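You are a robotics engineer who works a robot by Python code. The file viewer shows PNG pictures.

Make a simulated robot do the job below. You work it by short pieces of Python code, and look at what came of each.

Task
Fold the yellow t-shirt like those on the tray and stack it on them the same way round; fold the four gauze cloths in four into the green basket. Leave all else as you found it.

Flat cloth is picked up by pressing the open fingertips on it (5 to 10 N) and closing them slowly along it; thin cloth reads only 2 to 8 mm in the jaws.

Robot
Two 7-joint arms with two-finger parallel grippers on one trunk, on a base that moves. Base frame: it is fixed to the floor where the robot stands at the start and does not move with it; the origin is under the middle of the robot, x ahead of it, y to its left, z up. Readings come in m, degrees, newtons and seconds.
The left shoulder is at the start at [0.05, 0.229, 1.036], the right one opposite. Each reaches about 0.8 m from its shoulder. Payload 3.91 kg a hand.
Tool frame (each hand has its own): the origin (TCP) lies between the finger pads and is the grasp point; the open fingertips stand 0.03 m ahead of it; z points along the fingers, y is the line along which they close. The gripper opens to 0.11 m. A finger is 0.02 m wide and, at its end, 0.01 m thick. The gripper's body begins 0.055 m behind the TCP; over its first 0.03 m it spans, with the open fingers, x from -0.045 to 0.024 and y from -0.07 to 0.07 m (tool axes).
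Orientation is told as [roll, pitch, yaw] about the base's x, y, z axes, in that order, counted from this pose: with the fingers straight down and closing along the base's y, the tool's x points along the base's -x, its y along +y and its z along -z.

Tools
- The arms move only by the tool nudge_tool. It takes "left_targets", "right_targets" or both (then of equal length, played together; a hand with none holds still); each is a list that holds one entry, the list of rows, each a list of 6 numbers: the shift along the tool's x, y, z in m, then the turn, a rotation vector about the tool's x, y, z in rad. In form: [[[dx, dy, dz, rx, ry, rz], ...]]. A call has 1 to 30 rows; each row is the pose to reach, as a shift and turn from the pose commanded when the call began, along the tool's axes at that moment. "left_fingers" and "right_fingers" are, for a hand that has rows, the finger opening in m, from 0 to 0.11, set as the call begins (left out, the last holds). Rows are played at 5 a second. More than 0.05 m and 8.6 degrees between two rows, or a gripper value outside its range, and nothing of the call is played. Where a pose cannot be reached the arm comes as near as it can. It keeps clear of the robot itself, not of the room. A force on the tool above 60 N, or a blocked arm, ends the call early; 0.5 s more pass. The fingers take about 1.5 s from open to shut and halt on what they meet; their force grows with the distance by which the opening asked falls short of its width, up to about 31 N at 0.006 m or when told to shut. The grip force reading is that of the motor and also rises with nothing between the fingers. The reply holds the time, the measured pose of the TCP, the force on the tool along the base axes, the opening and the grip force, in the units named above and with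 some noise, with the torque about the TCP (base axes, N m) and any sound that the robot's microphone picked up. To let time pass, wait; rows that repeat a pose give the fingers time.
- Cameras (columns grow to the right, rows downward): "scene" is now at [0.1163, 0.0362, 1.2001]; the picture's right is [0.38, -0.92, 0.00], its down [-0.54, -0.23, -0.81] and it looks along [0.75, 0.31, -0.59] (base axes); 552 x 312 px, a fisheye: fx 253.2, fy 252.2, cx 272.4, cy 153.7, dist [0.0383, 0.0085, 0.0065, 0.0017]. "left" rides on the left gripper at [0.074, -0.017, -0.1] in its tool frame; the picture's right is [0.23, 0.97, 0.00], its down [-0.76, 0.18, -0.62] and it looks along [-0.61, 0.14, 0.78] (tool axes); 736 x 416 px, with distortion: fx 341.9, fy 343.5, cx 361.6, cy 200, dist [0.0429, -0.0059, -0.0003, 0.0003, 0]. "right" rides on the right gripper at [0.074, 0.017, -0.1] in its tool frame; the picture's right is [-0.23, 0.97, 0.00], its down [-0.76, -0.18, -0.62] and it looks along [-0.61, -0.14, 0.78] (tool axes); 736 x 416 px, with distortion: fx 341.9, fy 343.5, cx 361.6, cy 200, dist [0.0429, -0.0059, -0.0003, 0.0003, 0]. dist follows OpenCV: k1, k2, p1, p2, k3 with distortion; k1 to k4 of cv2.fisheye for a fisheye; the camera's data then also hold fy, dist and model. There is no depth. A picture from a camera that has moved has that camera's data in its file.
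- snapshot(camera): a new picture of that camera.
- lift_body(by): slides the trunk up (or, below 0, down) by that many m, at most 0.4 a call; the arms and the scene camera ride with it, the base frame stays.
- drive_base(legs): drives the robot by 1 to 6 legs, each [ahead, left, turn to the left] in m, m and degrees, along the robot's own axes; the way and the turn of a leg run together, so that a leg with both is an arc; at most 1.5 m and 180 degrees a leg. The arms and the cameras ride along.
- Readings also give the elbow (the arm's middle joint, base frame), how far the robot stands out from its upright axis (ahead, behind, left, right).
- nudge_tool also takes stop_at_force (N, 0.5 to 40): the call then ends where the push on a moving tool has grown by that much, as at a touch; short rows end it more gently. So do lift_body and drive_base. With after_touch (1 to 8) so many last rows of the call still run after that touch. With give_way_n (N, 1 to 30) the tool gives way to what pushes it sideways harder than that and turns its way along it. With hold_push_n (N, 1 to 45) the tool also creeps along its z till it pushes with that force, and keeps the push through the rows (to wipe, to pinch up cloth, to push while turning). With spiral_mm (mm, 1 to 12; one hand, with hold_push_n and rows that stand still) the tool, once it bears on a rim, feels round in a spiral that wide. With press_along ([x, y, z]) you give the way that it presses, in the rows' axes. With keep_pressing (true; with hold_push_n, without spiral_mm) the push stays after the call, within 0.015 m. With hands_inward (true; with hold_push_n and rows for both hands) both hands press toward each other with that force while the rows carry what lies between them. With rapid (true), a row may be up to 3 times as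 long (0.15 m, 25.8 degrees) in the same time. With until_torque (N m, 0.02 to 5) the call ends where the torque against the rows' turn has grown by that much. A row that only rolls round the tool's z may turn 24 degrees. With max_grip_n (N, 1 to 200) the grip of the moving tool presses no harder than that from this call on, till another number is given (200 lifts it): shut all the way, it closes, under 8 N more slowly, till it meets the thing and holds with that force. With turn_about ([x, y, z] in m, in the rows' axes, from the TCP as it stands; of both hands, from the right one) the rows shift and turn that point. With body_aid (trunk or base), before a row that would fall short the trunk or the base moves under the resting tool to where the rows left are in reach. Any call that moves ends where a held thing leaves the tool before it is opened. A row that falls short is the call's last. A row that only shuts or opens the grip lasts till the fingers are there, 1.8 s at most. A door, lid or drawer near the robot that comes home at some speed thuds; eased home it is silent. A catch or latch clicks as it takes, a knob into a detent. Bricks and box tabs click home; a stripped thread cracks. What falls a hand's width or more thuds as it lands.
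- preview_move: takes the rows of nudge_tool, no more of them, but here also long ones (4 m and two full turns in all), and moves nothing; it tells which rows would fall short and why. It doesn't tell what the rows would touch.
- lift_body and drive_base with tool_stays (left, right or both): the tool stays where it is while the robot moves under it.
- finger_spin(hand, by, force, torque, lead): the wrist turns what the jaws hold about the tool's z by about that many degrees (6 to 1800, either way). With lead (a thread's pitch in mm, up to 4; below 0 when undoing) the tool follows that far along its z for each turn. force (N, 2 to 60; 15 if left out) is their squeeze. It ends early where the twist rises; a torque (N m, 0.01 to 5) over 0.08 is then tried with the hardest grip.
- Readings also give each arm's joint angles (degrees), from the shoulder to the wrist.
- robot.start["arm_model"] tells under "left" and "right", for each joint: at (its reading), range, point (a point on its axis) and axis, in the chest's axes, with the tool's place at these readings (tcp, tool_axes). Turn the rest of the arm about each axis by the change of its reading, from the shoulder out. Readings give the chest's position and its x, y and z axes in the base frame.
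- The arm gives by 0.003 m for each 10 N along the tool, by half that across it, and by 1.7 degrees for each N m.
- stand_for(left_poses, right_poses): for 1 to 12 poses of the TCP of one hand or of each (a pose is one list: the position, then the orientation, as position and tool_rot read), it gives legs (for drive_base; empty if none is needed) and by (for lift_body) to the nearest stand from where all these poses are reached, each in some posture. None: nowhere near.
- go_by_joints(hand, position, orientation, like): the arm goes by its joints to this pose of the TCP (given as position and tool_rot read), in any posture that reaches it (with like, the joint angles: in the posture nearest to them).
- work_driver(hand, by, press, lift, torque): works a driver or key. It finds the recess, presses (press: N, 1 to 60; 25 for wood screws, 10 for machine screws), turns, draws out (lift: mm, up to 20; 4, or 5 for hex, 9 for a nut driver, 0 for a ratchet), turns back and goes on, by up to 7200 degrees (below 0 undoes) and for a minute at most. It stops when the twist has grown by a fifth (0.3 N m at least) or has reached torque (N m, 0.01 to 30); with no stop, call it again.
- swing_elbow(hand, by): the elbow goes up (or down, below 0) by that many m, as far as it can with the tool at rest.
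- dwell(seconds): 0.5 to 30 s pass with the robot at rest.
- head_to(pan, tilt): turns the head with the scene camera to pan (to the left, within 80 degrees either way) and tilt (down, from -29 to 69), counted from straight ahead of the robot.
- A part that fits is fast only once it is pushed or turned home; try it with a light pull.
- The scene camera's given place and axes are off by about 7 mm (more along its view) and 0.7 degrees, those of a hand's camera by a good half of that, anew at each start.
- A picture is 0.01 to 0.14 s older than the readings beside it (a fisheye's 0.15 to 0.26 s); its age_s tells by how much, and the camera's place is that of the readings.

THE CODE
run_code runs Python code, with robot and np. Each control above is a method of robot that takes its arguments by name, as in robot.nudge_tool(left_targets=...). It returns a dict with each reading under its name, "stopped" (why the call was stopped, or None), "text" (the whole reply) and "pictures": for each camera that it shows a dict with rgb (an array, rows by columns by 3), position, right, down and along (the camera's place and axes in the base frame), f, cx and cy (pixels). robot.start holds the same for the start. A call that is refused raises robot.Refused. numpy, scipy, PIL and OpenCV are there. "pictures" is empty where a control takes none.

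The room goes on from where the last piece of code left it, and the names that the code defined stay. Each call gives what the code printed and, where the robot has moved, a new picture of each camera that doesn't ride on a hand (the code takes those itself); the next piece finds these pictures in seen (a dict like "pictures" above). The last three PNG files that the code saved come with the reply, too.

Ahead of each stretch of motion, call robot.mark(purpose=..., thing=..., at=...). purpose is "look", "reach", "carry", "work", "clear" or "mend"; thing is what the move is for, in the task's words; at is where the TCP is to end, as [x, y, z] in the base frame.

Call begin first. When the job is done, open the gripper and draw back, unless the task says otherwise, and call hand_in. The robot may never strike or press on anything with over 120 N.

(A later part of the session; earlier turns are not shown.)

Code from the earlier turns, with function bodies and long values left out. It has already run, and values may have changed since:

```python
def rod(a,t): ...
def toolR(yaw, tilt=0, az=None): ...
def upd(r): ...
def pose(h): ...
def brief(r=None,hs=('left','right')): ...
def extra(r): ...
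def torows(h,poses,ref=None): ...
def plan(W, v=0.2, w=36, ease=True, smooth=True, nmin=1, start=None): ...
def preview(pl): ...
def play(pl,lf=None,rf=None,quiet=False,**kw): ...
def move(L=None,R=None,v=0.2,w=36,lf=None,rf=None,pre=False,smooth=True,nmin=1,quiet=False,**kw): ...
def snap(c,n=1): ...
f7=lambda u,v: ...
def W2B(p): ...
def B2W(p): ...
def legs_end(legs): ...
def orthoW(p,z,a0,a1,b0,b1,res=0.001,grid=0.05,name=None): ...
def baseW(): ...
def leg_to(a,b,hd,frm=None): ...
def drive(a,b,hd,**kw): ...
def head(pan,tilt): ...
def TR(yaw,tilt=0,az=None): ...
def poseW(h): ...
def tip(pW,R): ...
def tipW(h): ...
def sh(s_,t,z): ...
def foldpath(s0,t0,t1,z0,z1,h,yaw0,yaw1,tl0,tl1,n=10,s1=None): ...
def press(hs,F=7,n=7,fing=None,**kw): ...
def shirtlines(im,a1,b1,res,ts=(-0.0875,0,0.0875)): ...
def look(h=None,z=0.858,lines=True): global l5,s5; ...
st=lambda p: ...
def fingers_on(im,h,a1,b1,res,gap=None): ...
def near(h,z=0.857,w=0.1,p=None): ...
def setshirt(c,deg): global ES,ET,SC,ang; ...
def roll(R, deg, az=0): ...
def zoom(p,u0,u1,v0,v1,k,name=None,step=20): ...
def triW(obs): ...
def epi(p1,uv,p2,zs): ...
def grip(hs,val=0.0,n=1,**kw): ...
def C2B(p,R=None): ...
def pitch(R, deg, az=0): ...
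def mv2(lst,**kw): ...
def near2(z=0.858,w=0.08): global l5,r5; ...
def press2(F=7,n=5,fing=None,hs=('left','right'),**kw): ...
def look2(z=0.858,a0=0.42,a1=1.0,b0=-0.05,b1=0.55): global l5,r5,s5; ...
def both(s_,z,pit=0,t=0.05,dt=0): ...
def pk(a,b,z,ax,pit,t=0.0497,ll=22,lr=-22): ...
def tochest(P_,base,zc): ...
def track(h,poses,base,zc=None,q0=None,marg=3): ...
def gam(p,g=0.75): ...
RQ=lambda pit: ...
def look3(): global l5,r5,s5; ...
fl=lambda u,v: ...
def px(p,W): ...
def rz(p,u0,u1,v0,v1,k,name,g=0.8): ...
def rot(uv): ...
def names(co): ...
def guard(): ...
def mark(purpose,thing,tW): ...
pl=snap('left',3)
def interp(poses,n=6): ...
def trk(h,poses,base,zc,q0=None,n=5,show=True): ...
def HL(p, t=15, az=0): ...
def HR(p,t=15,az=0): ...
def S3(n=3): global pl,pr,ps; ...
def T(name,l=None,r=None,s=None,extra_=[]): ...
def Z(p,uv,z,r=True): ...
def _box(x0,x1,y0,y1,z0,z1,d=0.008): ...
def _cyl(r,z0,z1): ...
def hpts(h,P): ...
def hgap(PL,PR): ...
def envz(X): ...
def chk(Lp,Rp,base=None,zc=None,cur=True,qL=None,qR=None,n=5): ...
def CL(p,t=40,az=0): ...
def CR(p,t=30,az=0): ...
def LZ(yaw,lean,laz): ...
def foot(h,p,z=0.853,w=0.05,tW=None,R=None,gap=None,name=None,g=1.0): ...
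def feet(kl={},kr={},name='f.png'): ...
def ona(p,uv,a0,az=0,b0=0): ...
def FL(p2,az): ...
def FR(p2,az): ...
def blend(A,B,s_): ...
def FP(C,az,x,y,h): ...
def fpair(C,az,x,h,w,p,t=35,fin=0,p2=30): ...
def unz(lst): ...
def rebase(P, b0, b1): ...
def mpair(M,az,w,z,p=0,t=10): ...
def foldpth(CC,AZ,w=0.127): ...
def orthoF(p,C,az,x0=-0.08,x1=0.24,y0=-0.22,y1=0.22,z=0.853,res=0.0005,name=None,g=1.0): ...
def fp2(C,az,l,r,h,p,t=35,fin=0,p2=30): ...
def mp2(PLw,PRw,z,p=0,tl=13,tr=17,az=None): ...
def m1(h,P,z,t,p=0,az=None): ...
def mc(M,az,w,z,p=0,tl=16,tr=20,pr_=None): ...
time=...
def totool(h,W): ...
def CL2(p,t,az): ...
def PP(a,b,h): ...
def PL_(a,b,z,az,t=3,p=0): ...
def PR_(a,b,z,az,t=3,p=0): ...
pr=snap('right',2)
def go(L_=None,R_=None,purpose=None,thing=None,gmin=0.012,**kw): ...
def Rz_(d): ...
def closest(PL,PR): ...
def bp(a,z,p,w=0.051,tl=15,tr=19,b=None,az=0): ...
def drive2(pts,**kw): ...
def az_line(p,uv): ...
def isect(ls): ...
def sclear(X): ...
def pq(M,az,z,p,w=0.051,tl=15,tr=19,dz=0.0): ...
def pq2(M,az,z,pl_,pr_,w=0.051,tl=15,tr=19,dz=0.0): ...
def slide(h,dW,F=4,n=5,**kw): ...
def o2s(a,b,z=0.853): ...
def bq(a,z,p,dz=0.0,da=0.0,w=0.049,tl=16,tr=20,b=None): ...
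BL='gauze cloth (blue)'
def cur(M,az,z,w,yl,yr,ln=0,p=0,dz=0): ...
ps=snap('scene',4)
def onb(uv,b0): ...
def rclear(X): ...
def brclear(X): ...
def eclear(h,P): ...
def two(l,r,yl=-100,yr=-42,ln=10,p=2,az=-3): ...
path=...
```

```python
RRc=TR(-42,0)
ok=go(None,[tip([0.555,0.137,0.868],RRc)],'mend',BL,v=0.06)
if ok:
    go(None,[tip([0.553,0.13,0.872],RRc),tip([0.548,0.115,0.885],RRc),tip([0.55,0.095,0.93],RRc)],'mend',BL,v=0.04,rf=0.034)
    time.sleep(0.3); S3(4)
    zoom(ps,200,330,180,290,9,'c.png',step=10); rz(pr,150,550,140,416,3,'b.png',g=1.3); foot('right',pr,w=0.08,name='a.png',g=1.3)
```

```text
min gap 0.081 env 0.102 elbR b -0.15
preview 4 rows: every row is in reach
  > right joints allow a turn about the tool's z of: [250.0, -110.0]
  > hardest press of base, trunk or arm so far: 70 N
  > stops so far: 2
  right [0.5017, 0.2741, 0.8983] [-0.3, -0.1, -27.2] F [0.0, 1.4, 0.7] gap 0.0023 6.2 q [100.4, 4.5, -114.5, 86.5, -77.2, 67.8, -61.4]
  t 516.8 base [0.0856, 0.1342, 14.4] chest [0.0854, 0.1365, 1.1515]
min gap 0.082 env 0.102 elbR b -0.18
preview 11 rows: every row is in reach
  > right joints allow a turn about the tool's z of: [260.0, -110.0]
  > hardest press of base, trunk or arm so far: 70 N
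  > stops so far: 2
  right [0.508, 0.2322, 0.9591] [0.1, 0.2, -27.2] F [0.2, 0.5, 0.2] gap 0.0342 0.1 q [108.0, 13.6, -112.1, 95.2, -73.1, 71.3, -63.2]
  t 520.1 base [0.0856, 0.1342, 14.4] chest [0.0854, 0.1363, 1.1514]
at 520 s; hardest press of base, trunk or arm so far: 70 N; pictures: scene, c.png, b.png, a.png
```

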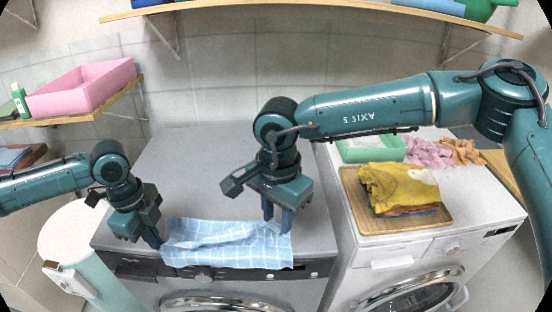

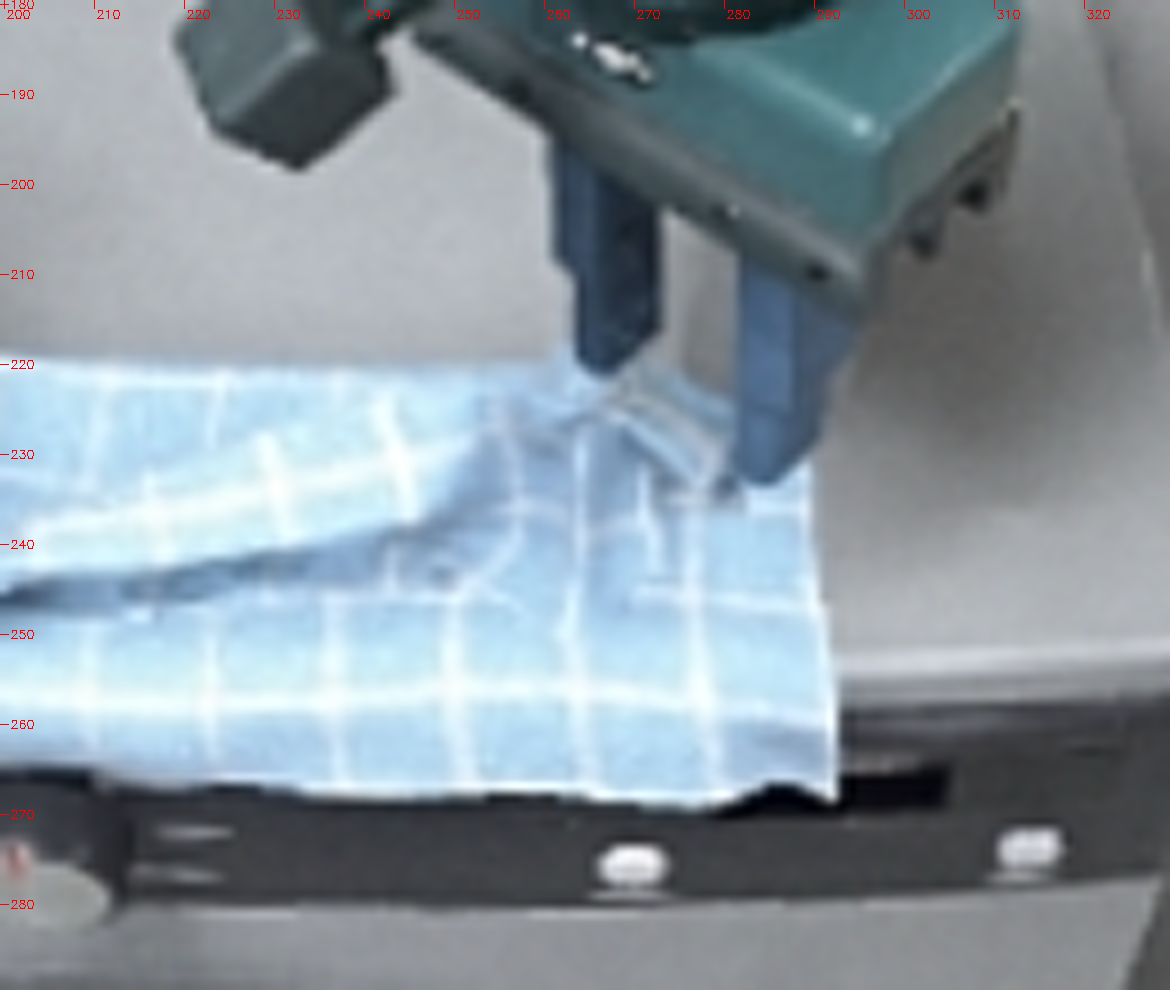

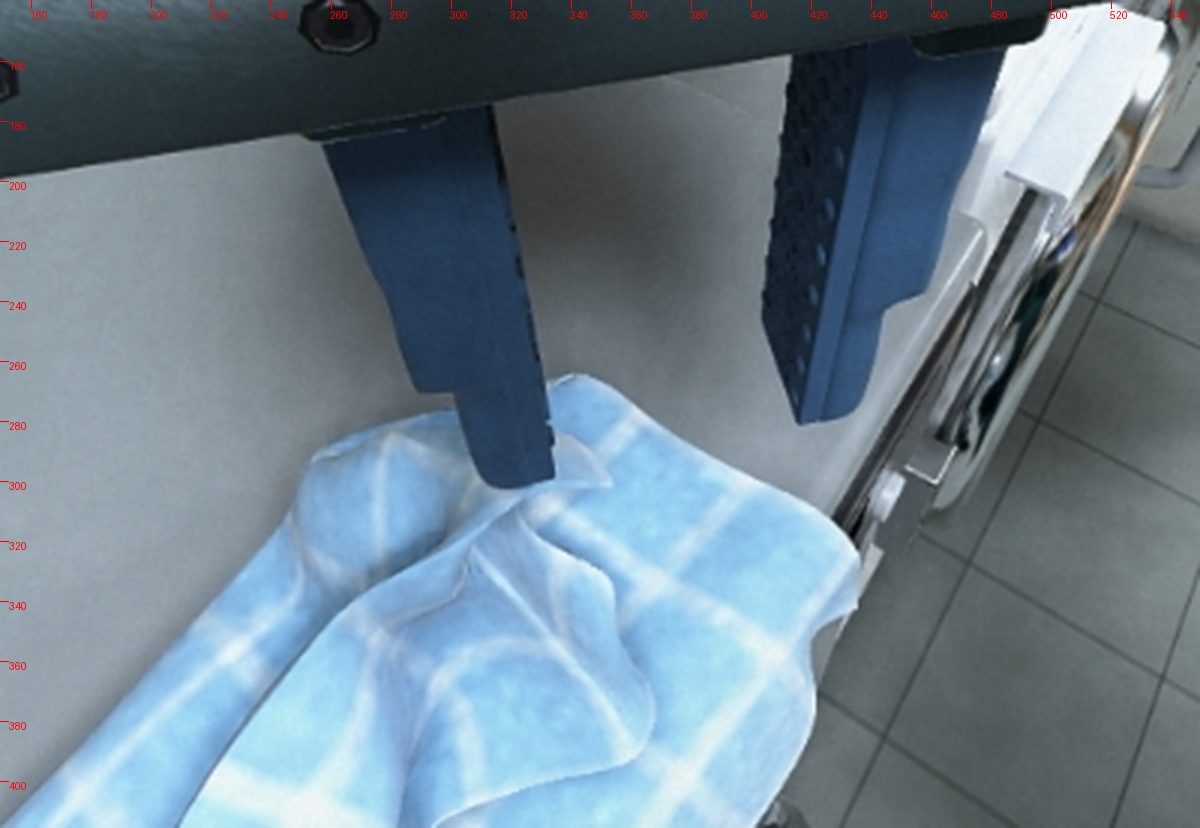

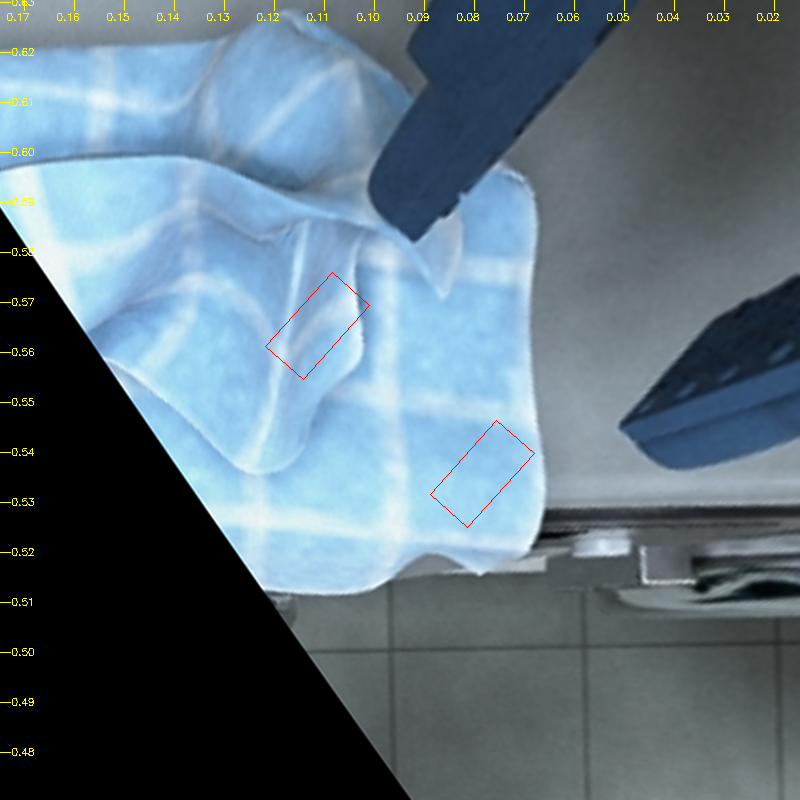

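```python
S3(8)
rz(pr,240,400,250,370,8,'b.png',g=1.8); zoom(ps,250,300,210,255,20,'c.png',step=5)
for s_ in ((279,236),(281,235),(277,236),(283,233)): T('corner',r=(353,302),s=s_)
```

```text
corner [0.565  0.0927 0.8764] [0.0023, 0.0023]
corner [0.5668 0.0901 0.875 ] [0.0046, 0.0046]
corner [0.5623 0.0959 0.8818] [0.0007, 0.0007]
corner [0.5676 0.0883 0.8781] [0.0076, 0.0076]
at 520 s; hardest press of base, trunk or arm so far: 70 N; pictures: b.png, c.png
```

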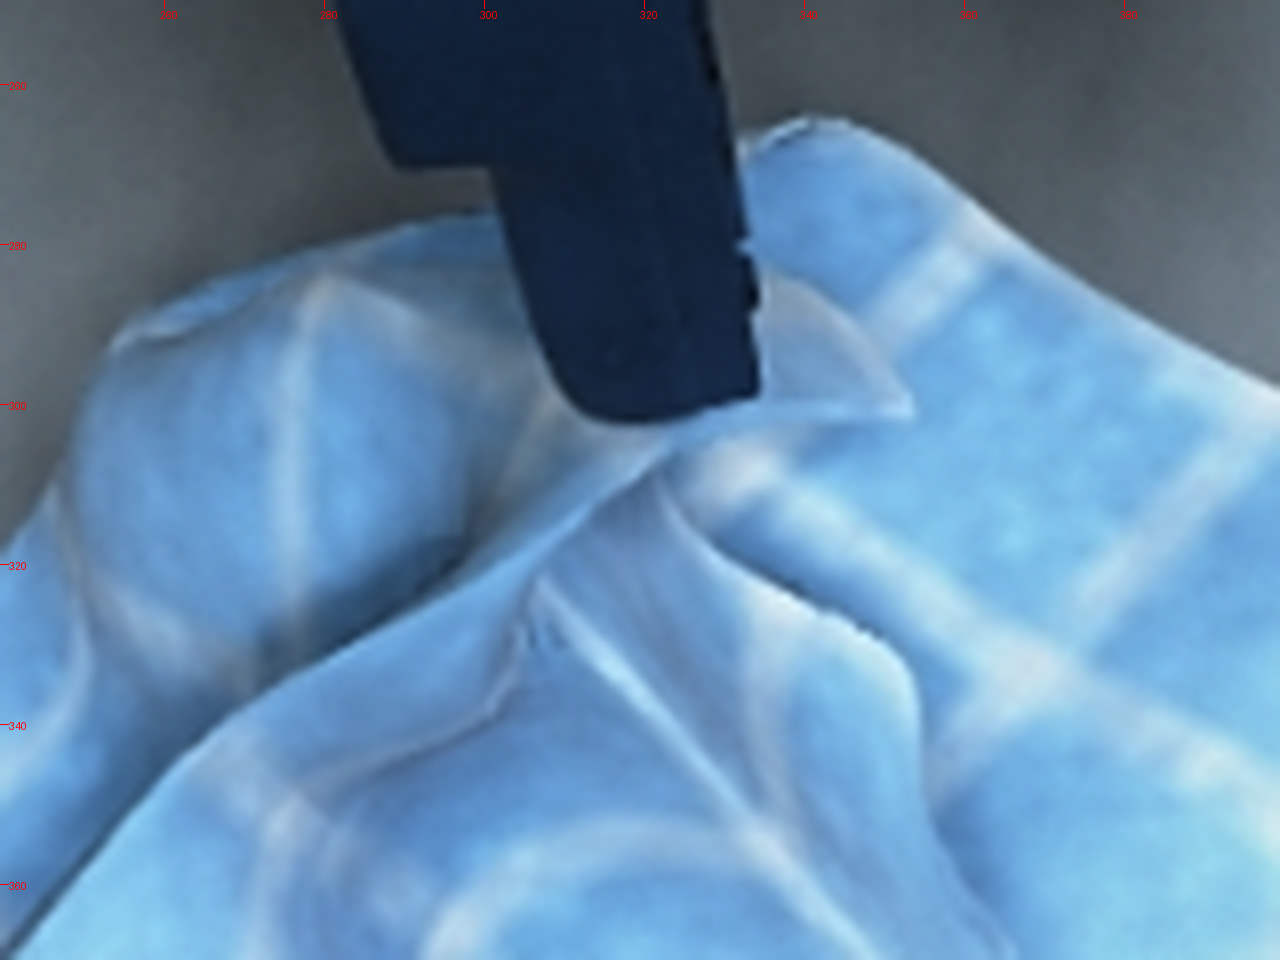

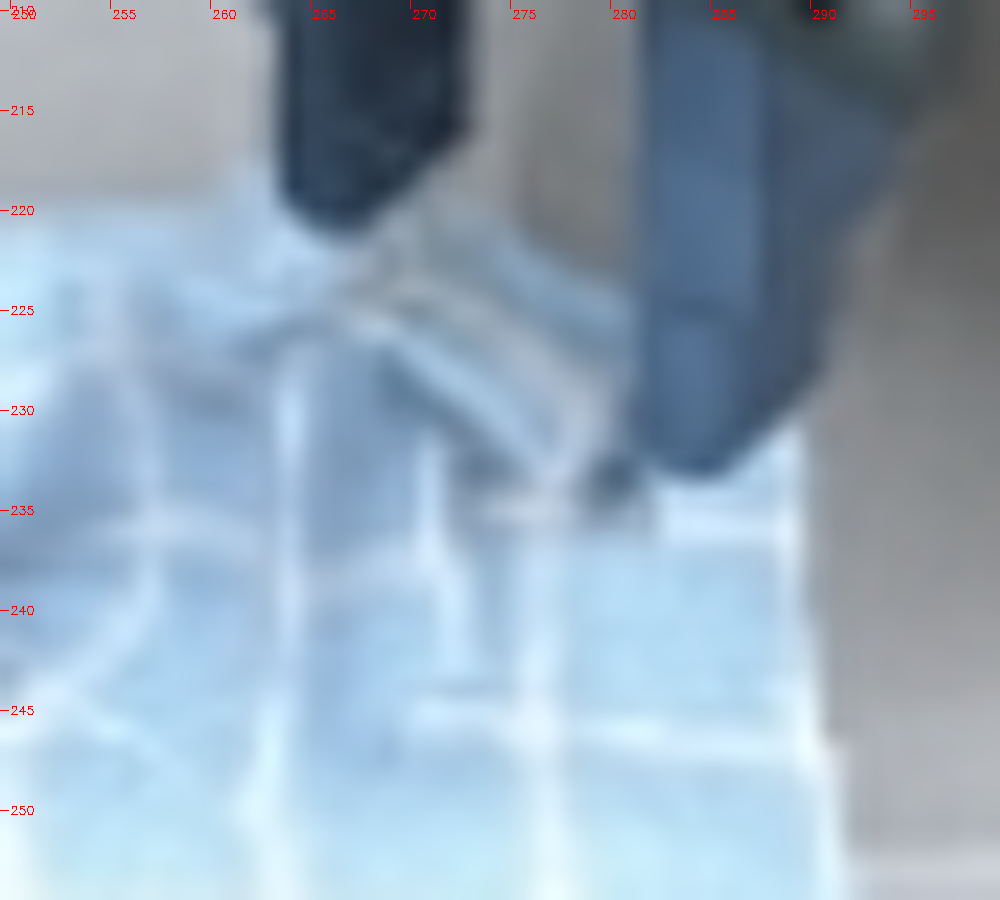

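```python
T('corner',r=(353,333),s=(273,243)); T('edge line',r=(337,324),s=(271,237.5)); T('cross',r=(337,355),s=(264,238.5)); T('top edge line',r=(362,391),s=(263,251)); T('pleat apex',r=(307,323),s=(264,226))
foot('right',pr,z=0.857,w=0.05,tW=[0.566,0.122,0.857],R=TR(-42,0),gap=0.026,name='a.png',g=1.8)
```

```text
corner [0.5566 0.1046 0.8641] [0.001, 0.001]
edge line [0.5643 0.1085 0.874 ] [0.0008, 0.0008]
cross [0.5504 0.1234 0.8893] [0.0014, 0.0014]
top edge line [0.5344 0.1258 0.867 ] [0.0013, 0.0013]
pleat apex [0.565  0.1237 0.9114] [0.0023, 0.0023]
at 520 s; hardest press of base, trunk or arm so far: 70 N; pictures: a.png
```

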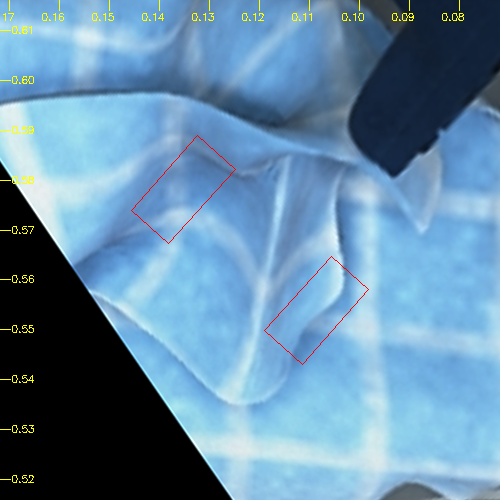

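```python
Rr=TR(-12,0)
if go(None,[tip([0.538,0.118,0.92],TR(-22,0)),tip([0.5365,0.125,0.89],Rr),tip([0.5365,0.1255,0.865],Rr)],'mend',BL,v=0.07,w=40,rf=0.034):
    S3(2); rz(pr,230,530,180,400,4,'b.png',g=1.5)
    grip('right',0.0,1,max_grip_n=12)
    S3(3); rz(pr,230,530,180,400,4,'a.png',g=1.5); zoom(ps,200,330,180,290,9,'c.png',step=10)
```

```text
min gap 0.111 env 0.099 elbR b -0.18
preview 8 rows: every row is in reach
  > right joints allow a turn about the tool's z of: [280.0, -80.0]
  > hardest press of base, trunk or arm so far: 70 N
  > stops so far: 2
  right [0.4866, 0.2581, 0.895] [-0.1, -0.1, 2.8] F [0.5, 0.7, 0.3] gap 0.0342 0.0 q [99.4, 7.8, -113.1, 92.7, -81.1, 68.1, -87.3]
  t 522.2 base [0.0856, 0.1342, 14.4] chest [0.0854, 0.1363, 1.1514]
  right tip [0.5365 0.1252 0.8648] F [0.4, 0.5, 0.3] gap 0.0017 24.4 t 523.9
at 524 s; hardest press of base, trunk or arm so far: 70 N; pictures: scene, b.png, a.png, c.png
```

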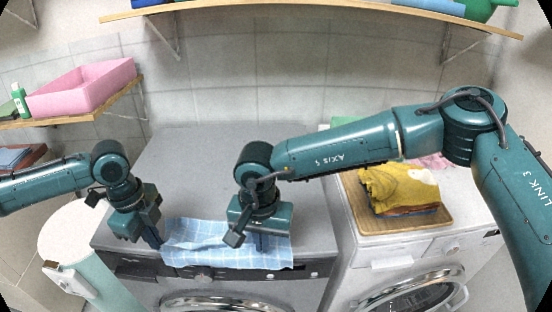

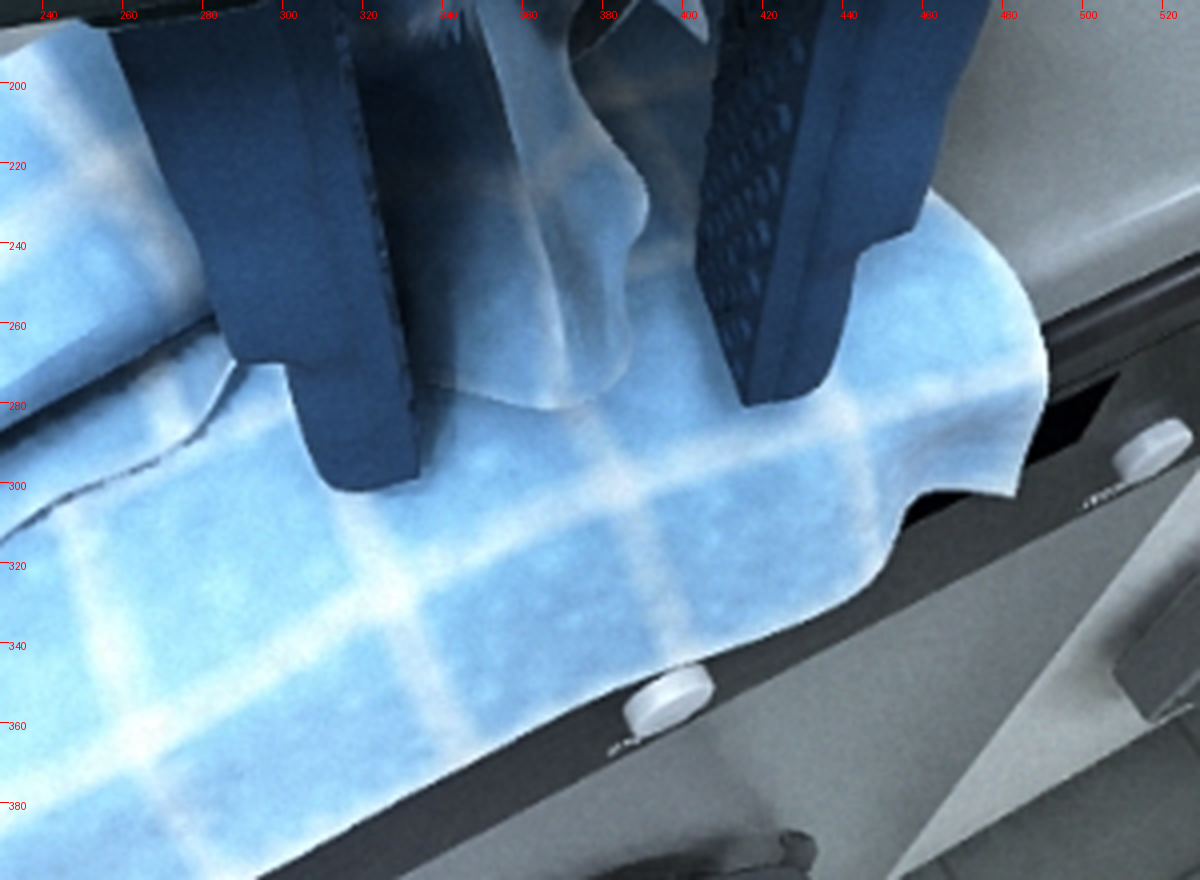

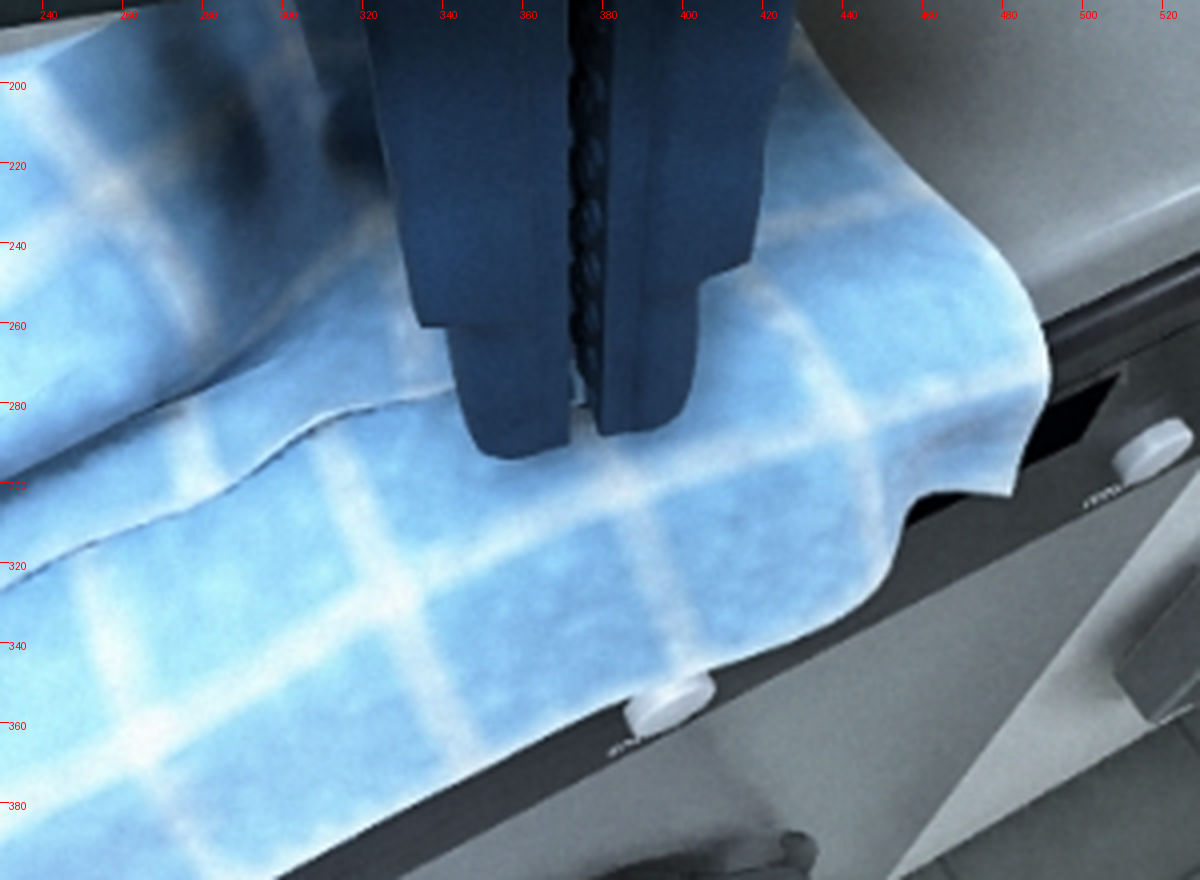

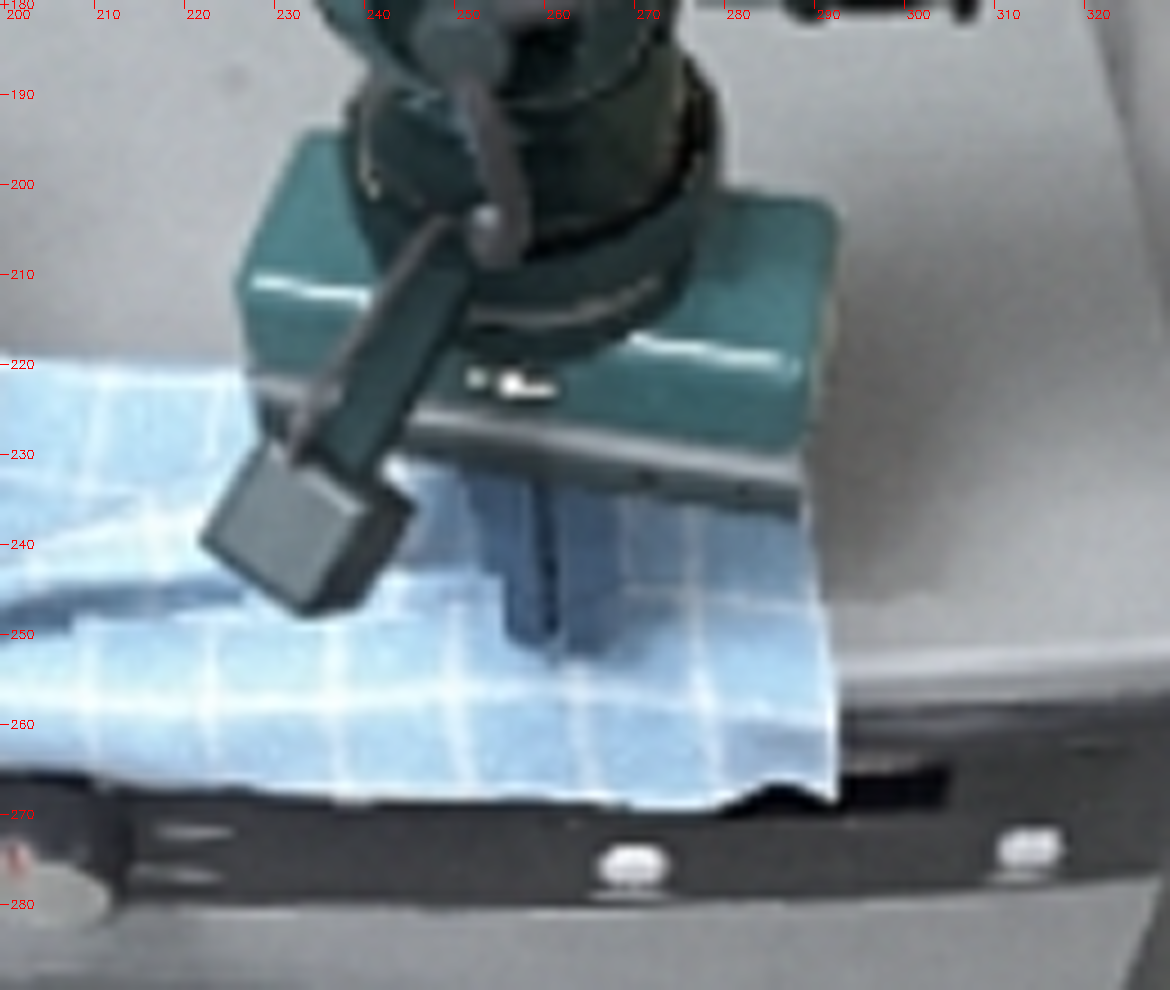

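```python
path=[two([0.55,0.35,0.92],[0.55,0.115,0.915],yr=-18,ln=5,p=0),two([0.61,0.35,0.968],[0.61,0.107,0.985],yr=-30,ln=10,p=0),two([0.67,0.35,0.972],[0.675,0.106,0.99],yr=-35,ln=10,p=0),two([0.69,0.35,0.965],[0.70,0.106,0.975],yr=-35,ln=10,p=0)]
if go(*unz(path),'mend',BL,v=0.1,w=36):
    time.sleep(0.3); S3(4)
    zoom(ps,110,330,140,300,6,'c.png',step=10); rz(pr,0,736,100,416,2,'b.png',g=1.3); rz(pl,0,736,100,416,2,'a.png',g=1.3)
```

```text
min gap 0.114 env 0.099 elbR b -0.19
preview 14 rows: every row is in reach
  > left joints allow a turn about the tool's z of: [100.0, -240.0]
  > right joints allow a turn about the tool's z of: [290.0, -70.0]
  > hardest press of base, trunk or arm so far: 70 N
  > stops so far: 2
  left [0.5769, 0.5189, 0.9946] [1.5, -9.7, -85.6] F [-0.3, -1.0, 0.4] gap 0.002 5.5 q [92.5, 39.9, -87.8, 69.3, 99.0, -89.5, -69.9]
  right [0.6507, 0.276, 1.004] [8.8, 5.5, -19.6] F [0.0, 1.7, 0.0] gap 0.002 12.6 q [100.6, 5.0, -103.3, 51.8, -66.9, 79.5, -101.4]
  t 527.5 base [0.0855, 0.1342, 14.4] chest [0.0856, 0.1365, 1.1481]
at 528 s; hardest press of base, trunk or arm so far: 70 N; pictures: scene, c.png, b.png, a.png
```

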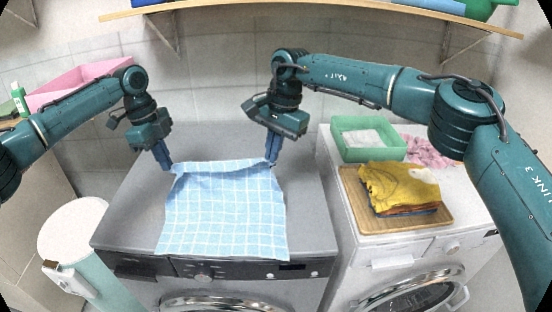

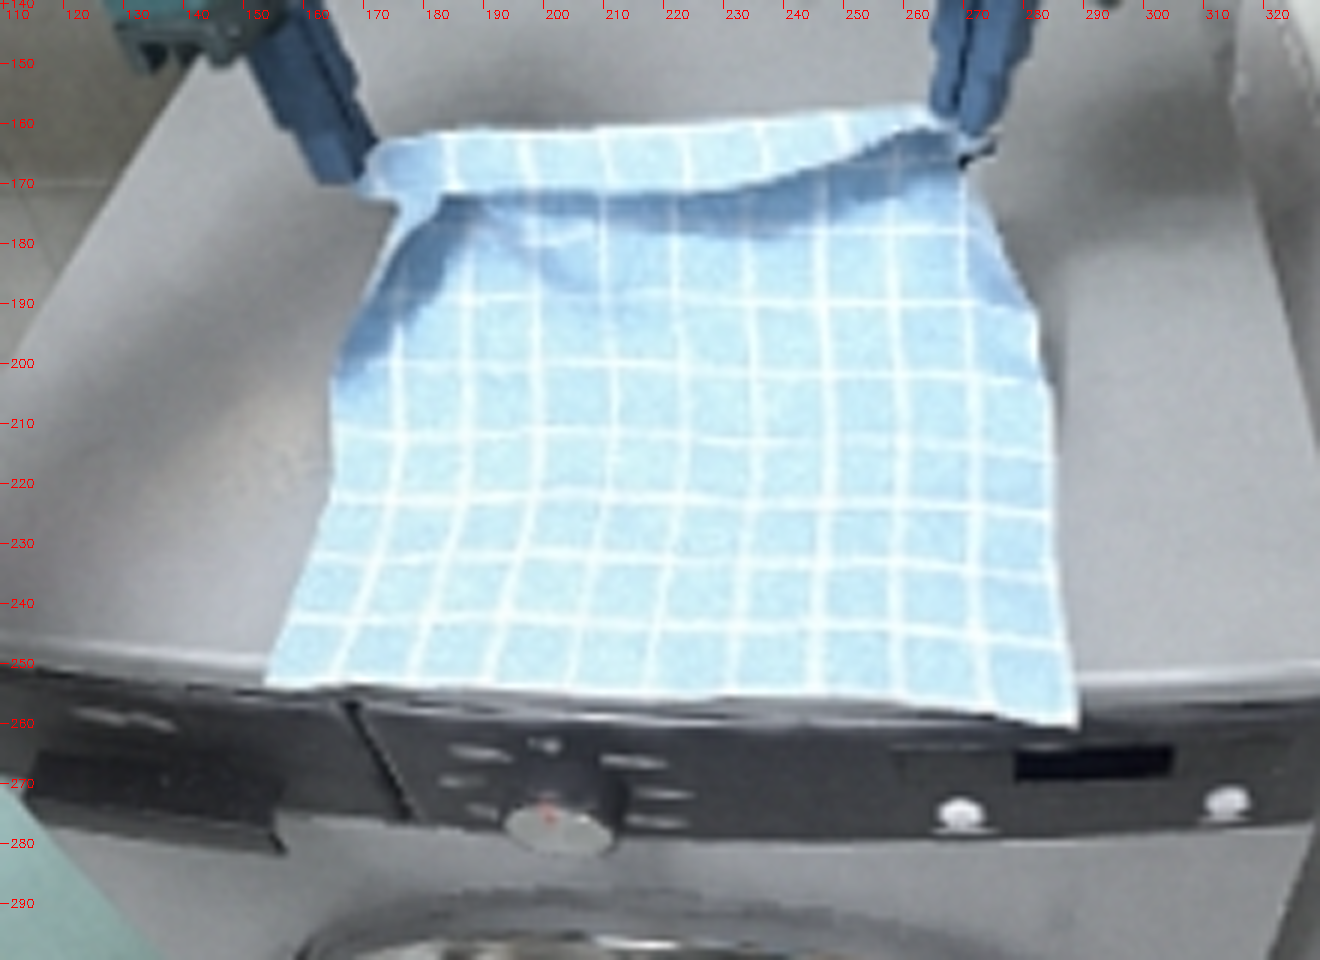

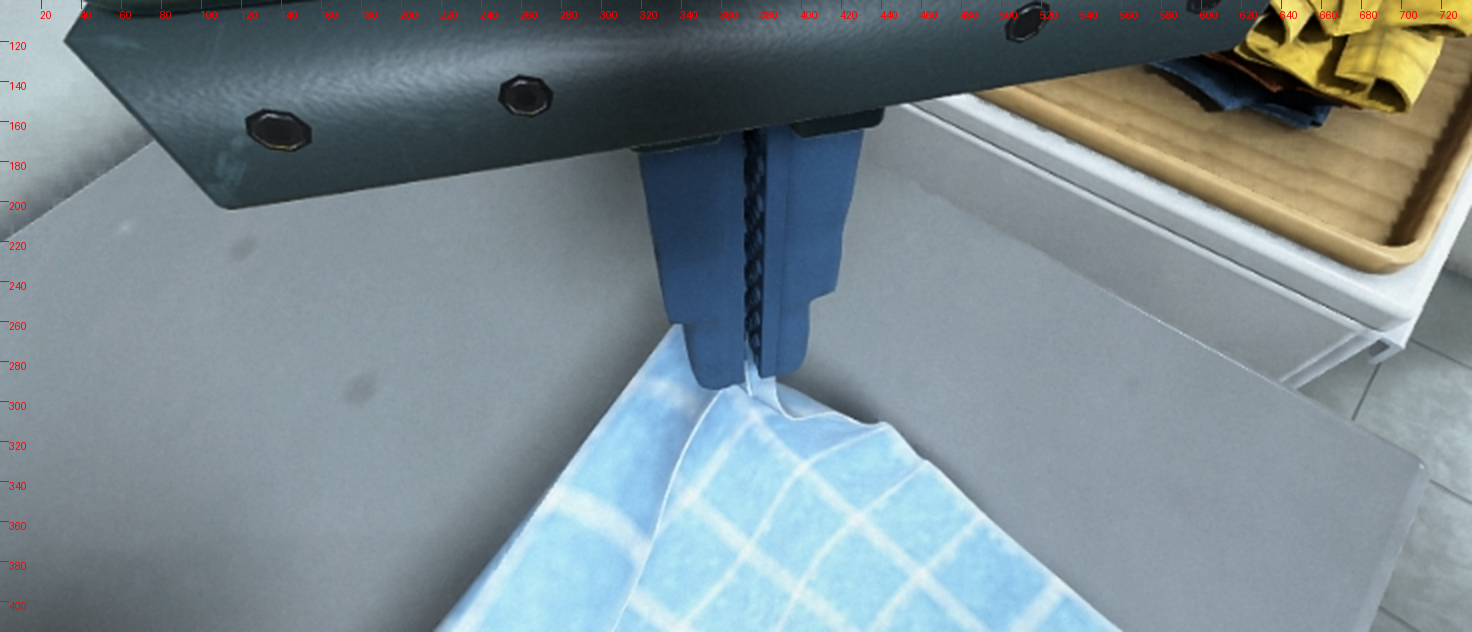

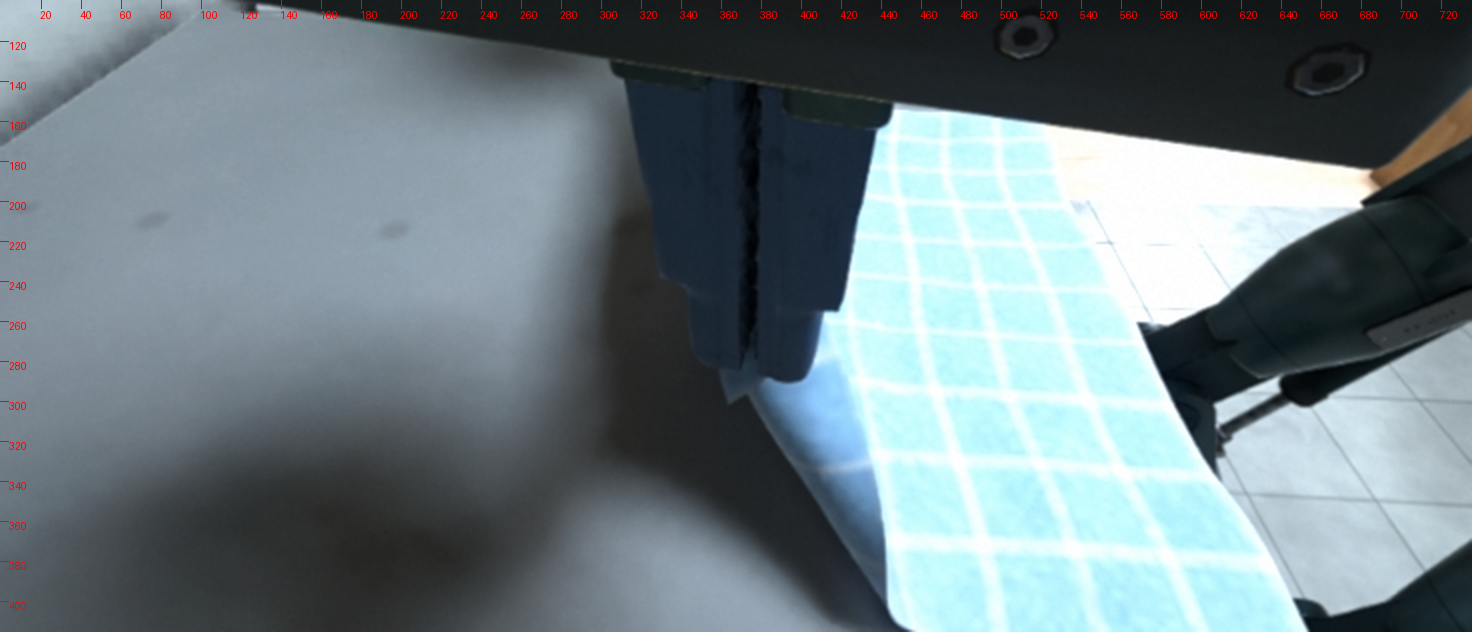

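```python
for uv,z in (((288.5,261),0.845),((275,258),0.848),((262,256),0.85),((153.5,254),0.85),((287,247),0.853),((273,245),0.853),((158,243),0.853),((285,236),0.853),((284,224),0.855),((165,222),0.855)): print(uv,np.round(Z(ps,uv,z,r=False),3))
print('edge',np.round(Z(ps,(300,252),0.85,r=False),3),np.round(Z(ps,(300,257),0.84,r=False),3),np.round(Z(pr,(712,332),0.847),3))
print(tipW('left'),tipW('right'))
```

```text
(288.5, 261) [0.521 0.072 0.845]
(275, 258) [0.528 0.1   0.848]
(262, 256) [0.532 0.127 0.85 ]
(153.5, 254) [0.523 0.367 0.85 ]
(287, 247) [0.552 0.074 0.853]
(273, 245) [0.558 0.104 0.853]
(158, 243) [0.551 0.363 0.853]
(285, 236) [0.582 0.077 0.853]
(284, 224) [0.615 0.078 0.855]
(165, 222) [0.613 0.363 0.855]
edge [0.54  0.047 0.85 ] [0.534 0.046 0.84 ] [ 0.54  -0.031  0.847]
[0.6902 0.3492 0.965 ] [0.6999 0.106  0.9745]
at 528 s; hardest press of base, trunk or arm so far: 70 N; pictures: none, as the robot has not moved
```

```python
path=[two([0.69,0.352,0.928],[0.697,0.113,0.937],yr=-35,ln=9,p=0),two([0.635,0.352,0.935],[0.63,0.113,0.94],yr=-33,ln=7,p=0),two([0.585,0.352,0.908],[0.578,0.113,0.91],yr=-30,ln=4,p=0),two([0.553,0.352,0.874],[0.553,0.113,0.868],yr=-28,ln=0,p=0)]
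if go(*unz(path),'work',BL,v=0.1,w=36):
    time.sleep(0.3); S3(4)
    zoom(ps,110,330,170,300,6,'c.png',step=10); rz(pr,0,736,100,416,2,'b.png',g=1.3); rz(pl,0,736,100,416,2,'a.png',g=1.3)
```

```text
min gap 0.115 env 0.102 elbR b -0.17
preview 12 rows: every row is in reach
  > left joints allow a turn about the tool's z of: [120.0, -220.0]
  > right joints allow a turn about the tool's z of: [270.0, -90.0]
  > hardest press of base, trunk or arm so far: 70 N
  > stops so far: 2
  left [0.4443, 0.4811, 0.905] [-0.1, 0.0, -84.9] F [-0.7, 0.1, 0.7] gap 0.002 5.5 q [85.6, 55.8, -94.8, 108.9, 85.0, -82.9, -45.5]
  right [0.506, 0.2503, 0.8986] [-0.1, -0.2, -13.2] F [0.4, 0.9, 0.5] gap 0.0017 13.3 q [101.3, 8.7, -115.2, 90.9, -78.5, 66.9, -75.3]
  t 530.9 base [0.0856, 0.1342, 14.4] chest [0.0855, 0.1363, 1.1506]
at 531 s; hardest press of base, trunk or arm so far: 70 N; pictures: scene, c.png, b.png, a.png
```

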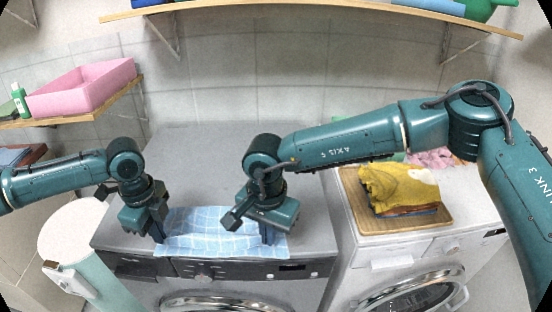

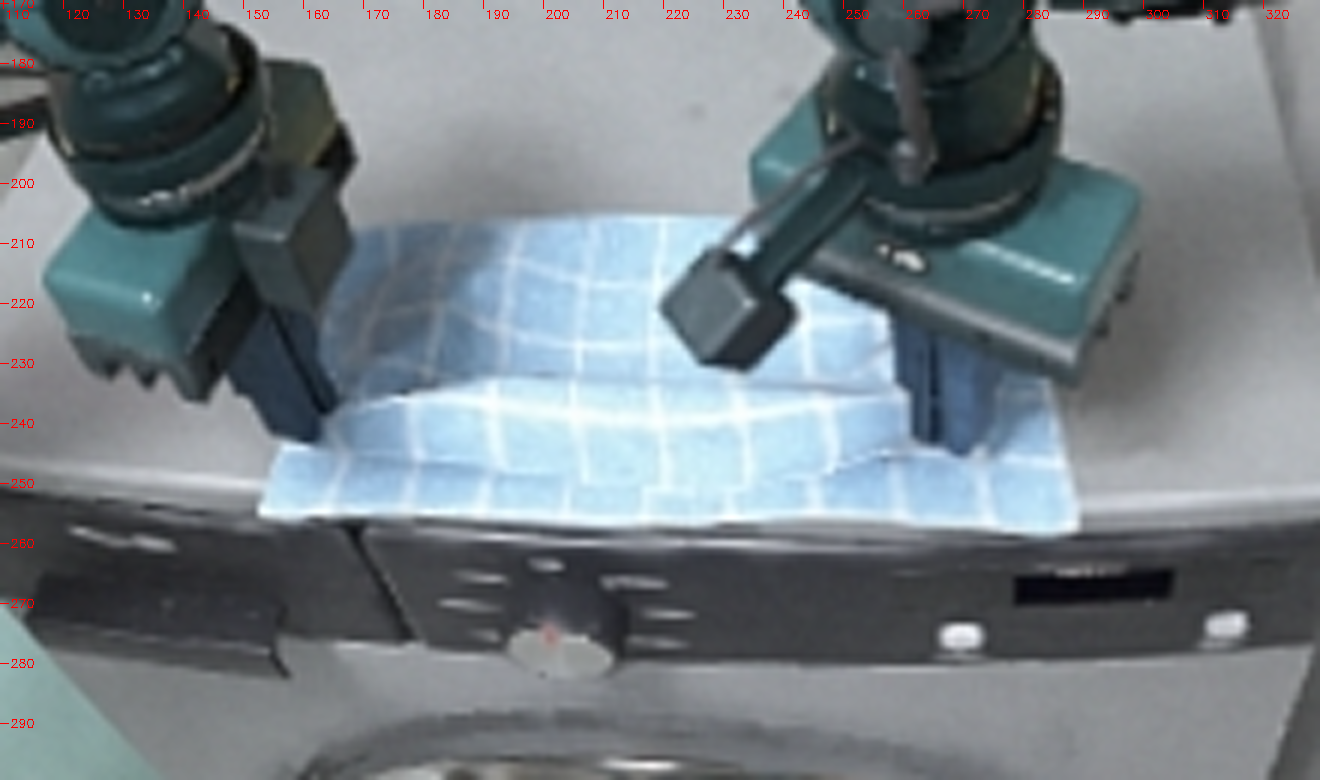

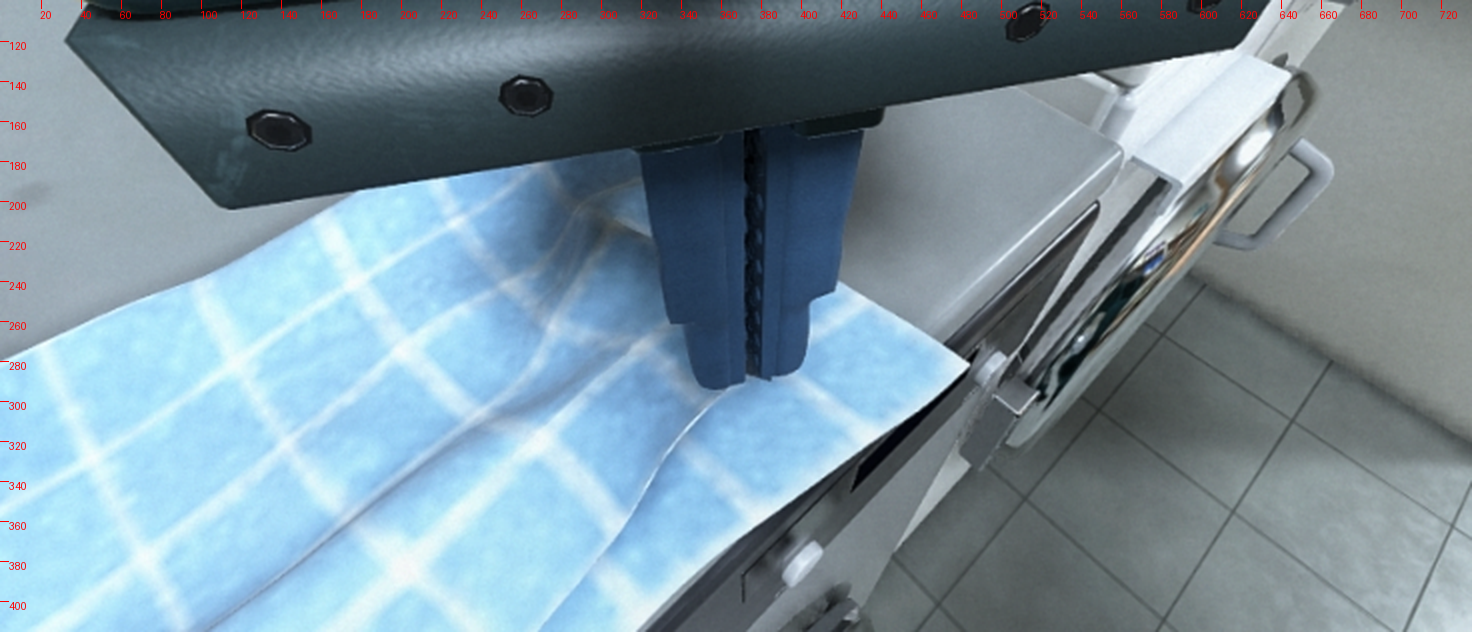

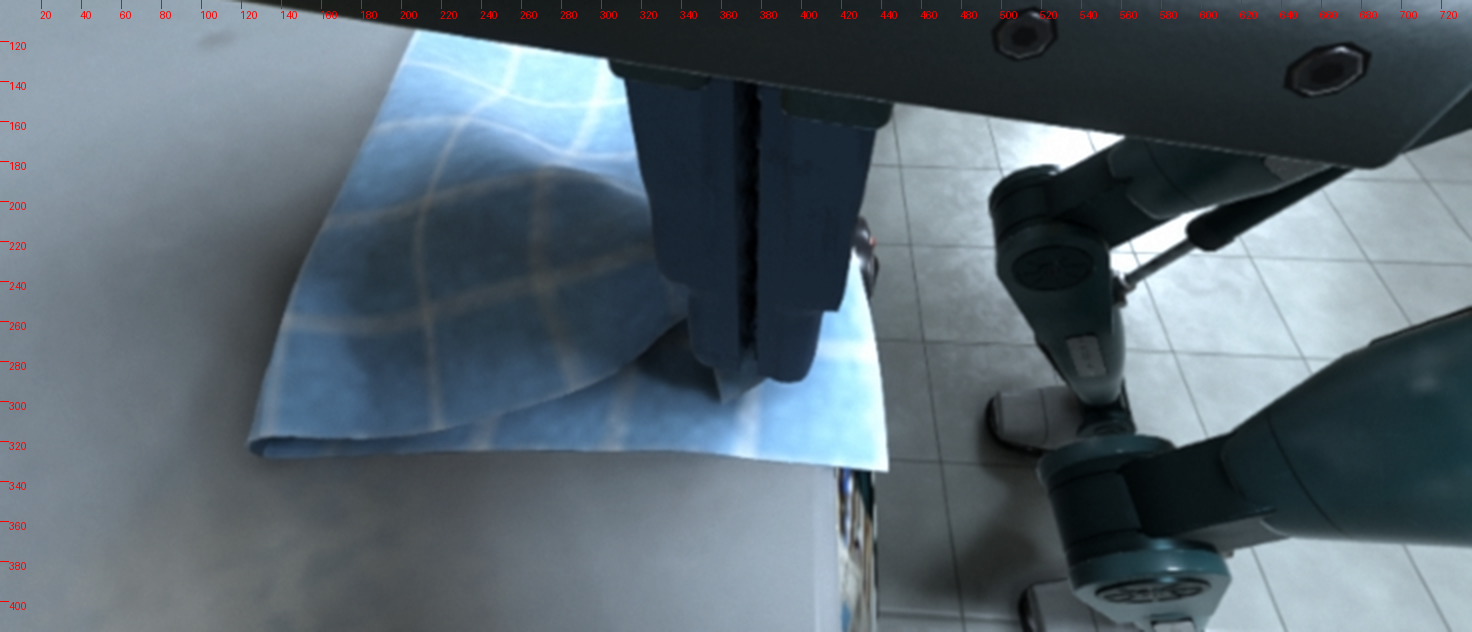

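```python
go(None,[tip([0.554,0.113,0.856],TR(-28,0))],'work',BL,v=0.06)
press('right',4,2)
slide('right',(-0.014,0.0),F=4,n=3)
S3(2); rz(pr,200,560,180,416,3,'b.png',g=1.3)
print(np.round(Z(ps,(288.5,261),0.845,r=False),3))
zoom(ps,110,330,170,300,6,'c.png',step=10)
```

```text
min gap 0.114 env 0.090 elbR b -0.15
preview 2 rows: every row is in reach
  > right joints allow a turn about the tool's z of: [260.0, -90.0]
  > hardest press of base, trunk or arm so far: 70 N
  > stops so far: 2
  right [0.5078, 0.2512, 0.8874] [0.0, -0.3, -13.2] F [1.2, 0.3, 3.8] gap 0.0017 12.0 q [100.0, 8.3, -115.8, 90.1, -79.5, 66.0, -75.3]
  t 531.8 base [0.0856, 0.1342, 14.4] chest [0.0855, 0.1363, 1.1507]
  > left_mean force: [-0.84, 0.54, 0.49]
  > right_mean force: [1.4, 0.3, 3.95]
  > right joints allow a turn about the tool's z of: [260.0, -90.0]
  > hardest press of base, trunk or arm so far: 70 N
  > stops so far: 2
  right tip [0.5545 0.113  0.857 ] F [1.3, 0.2, 4.0] gap 0.0017 12.7 t 532.4
  right tip [0.5409 0.1135 0.8574] F [1.5, 0.9, 3.7] gap 0.002 13.0 t 533.3
[0.523 0.072 0.845]
at 533 s; hardest press of base, trunk or arm so far: 70 N; pictures: scene, b.png, c.png
```

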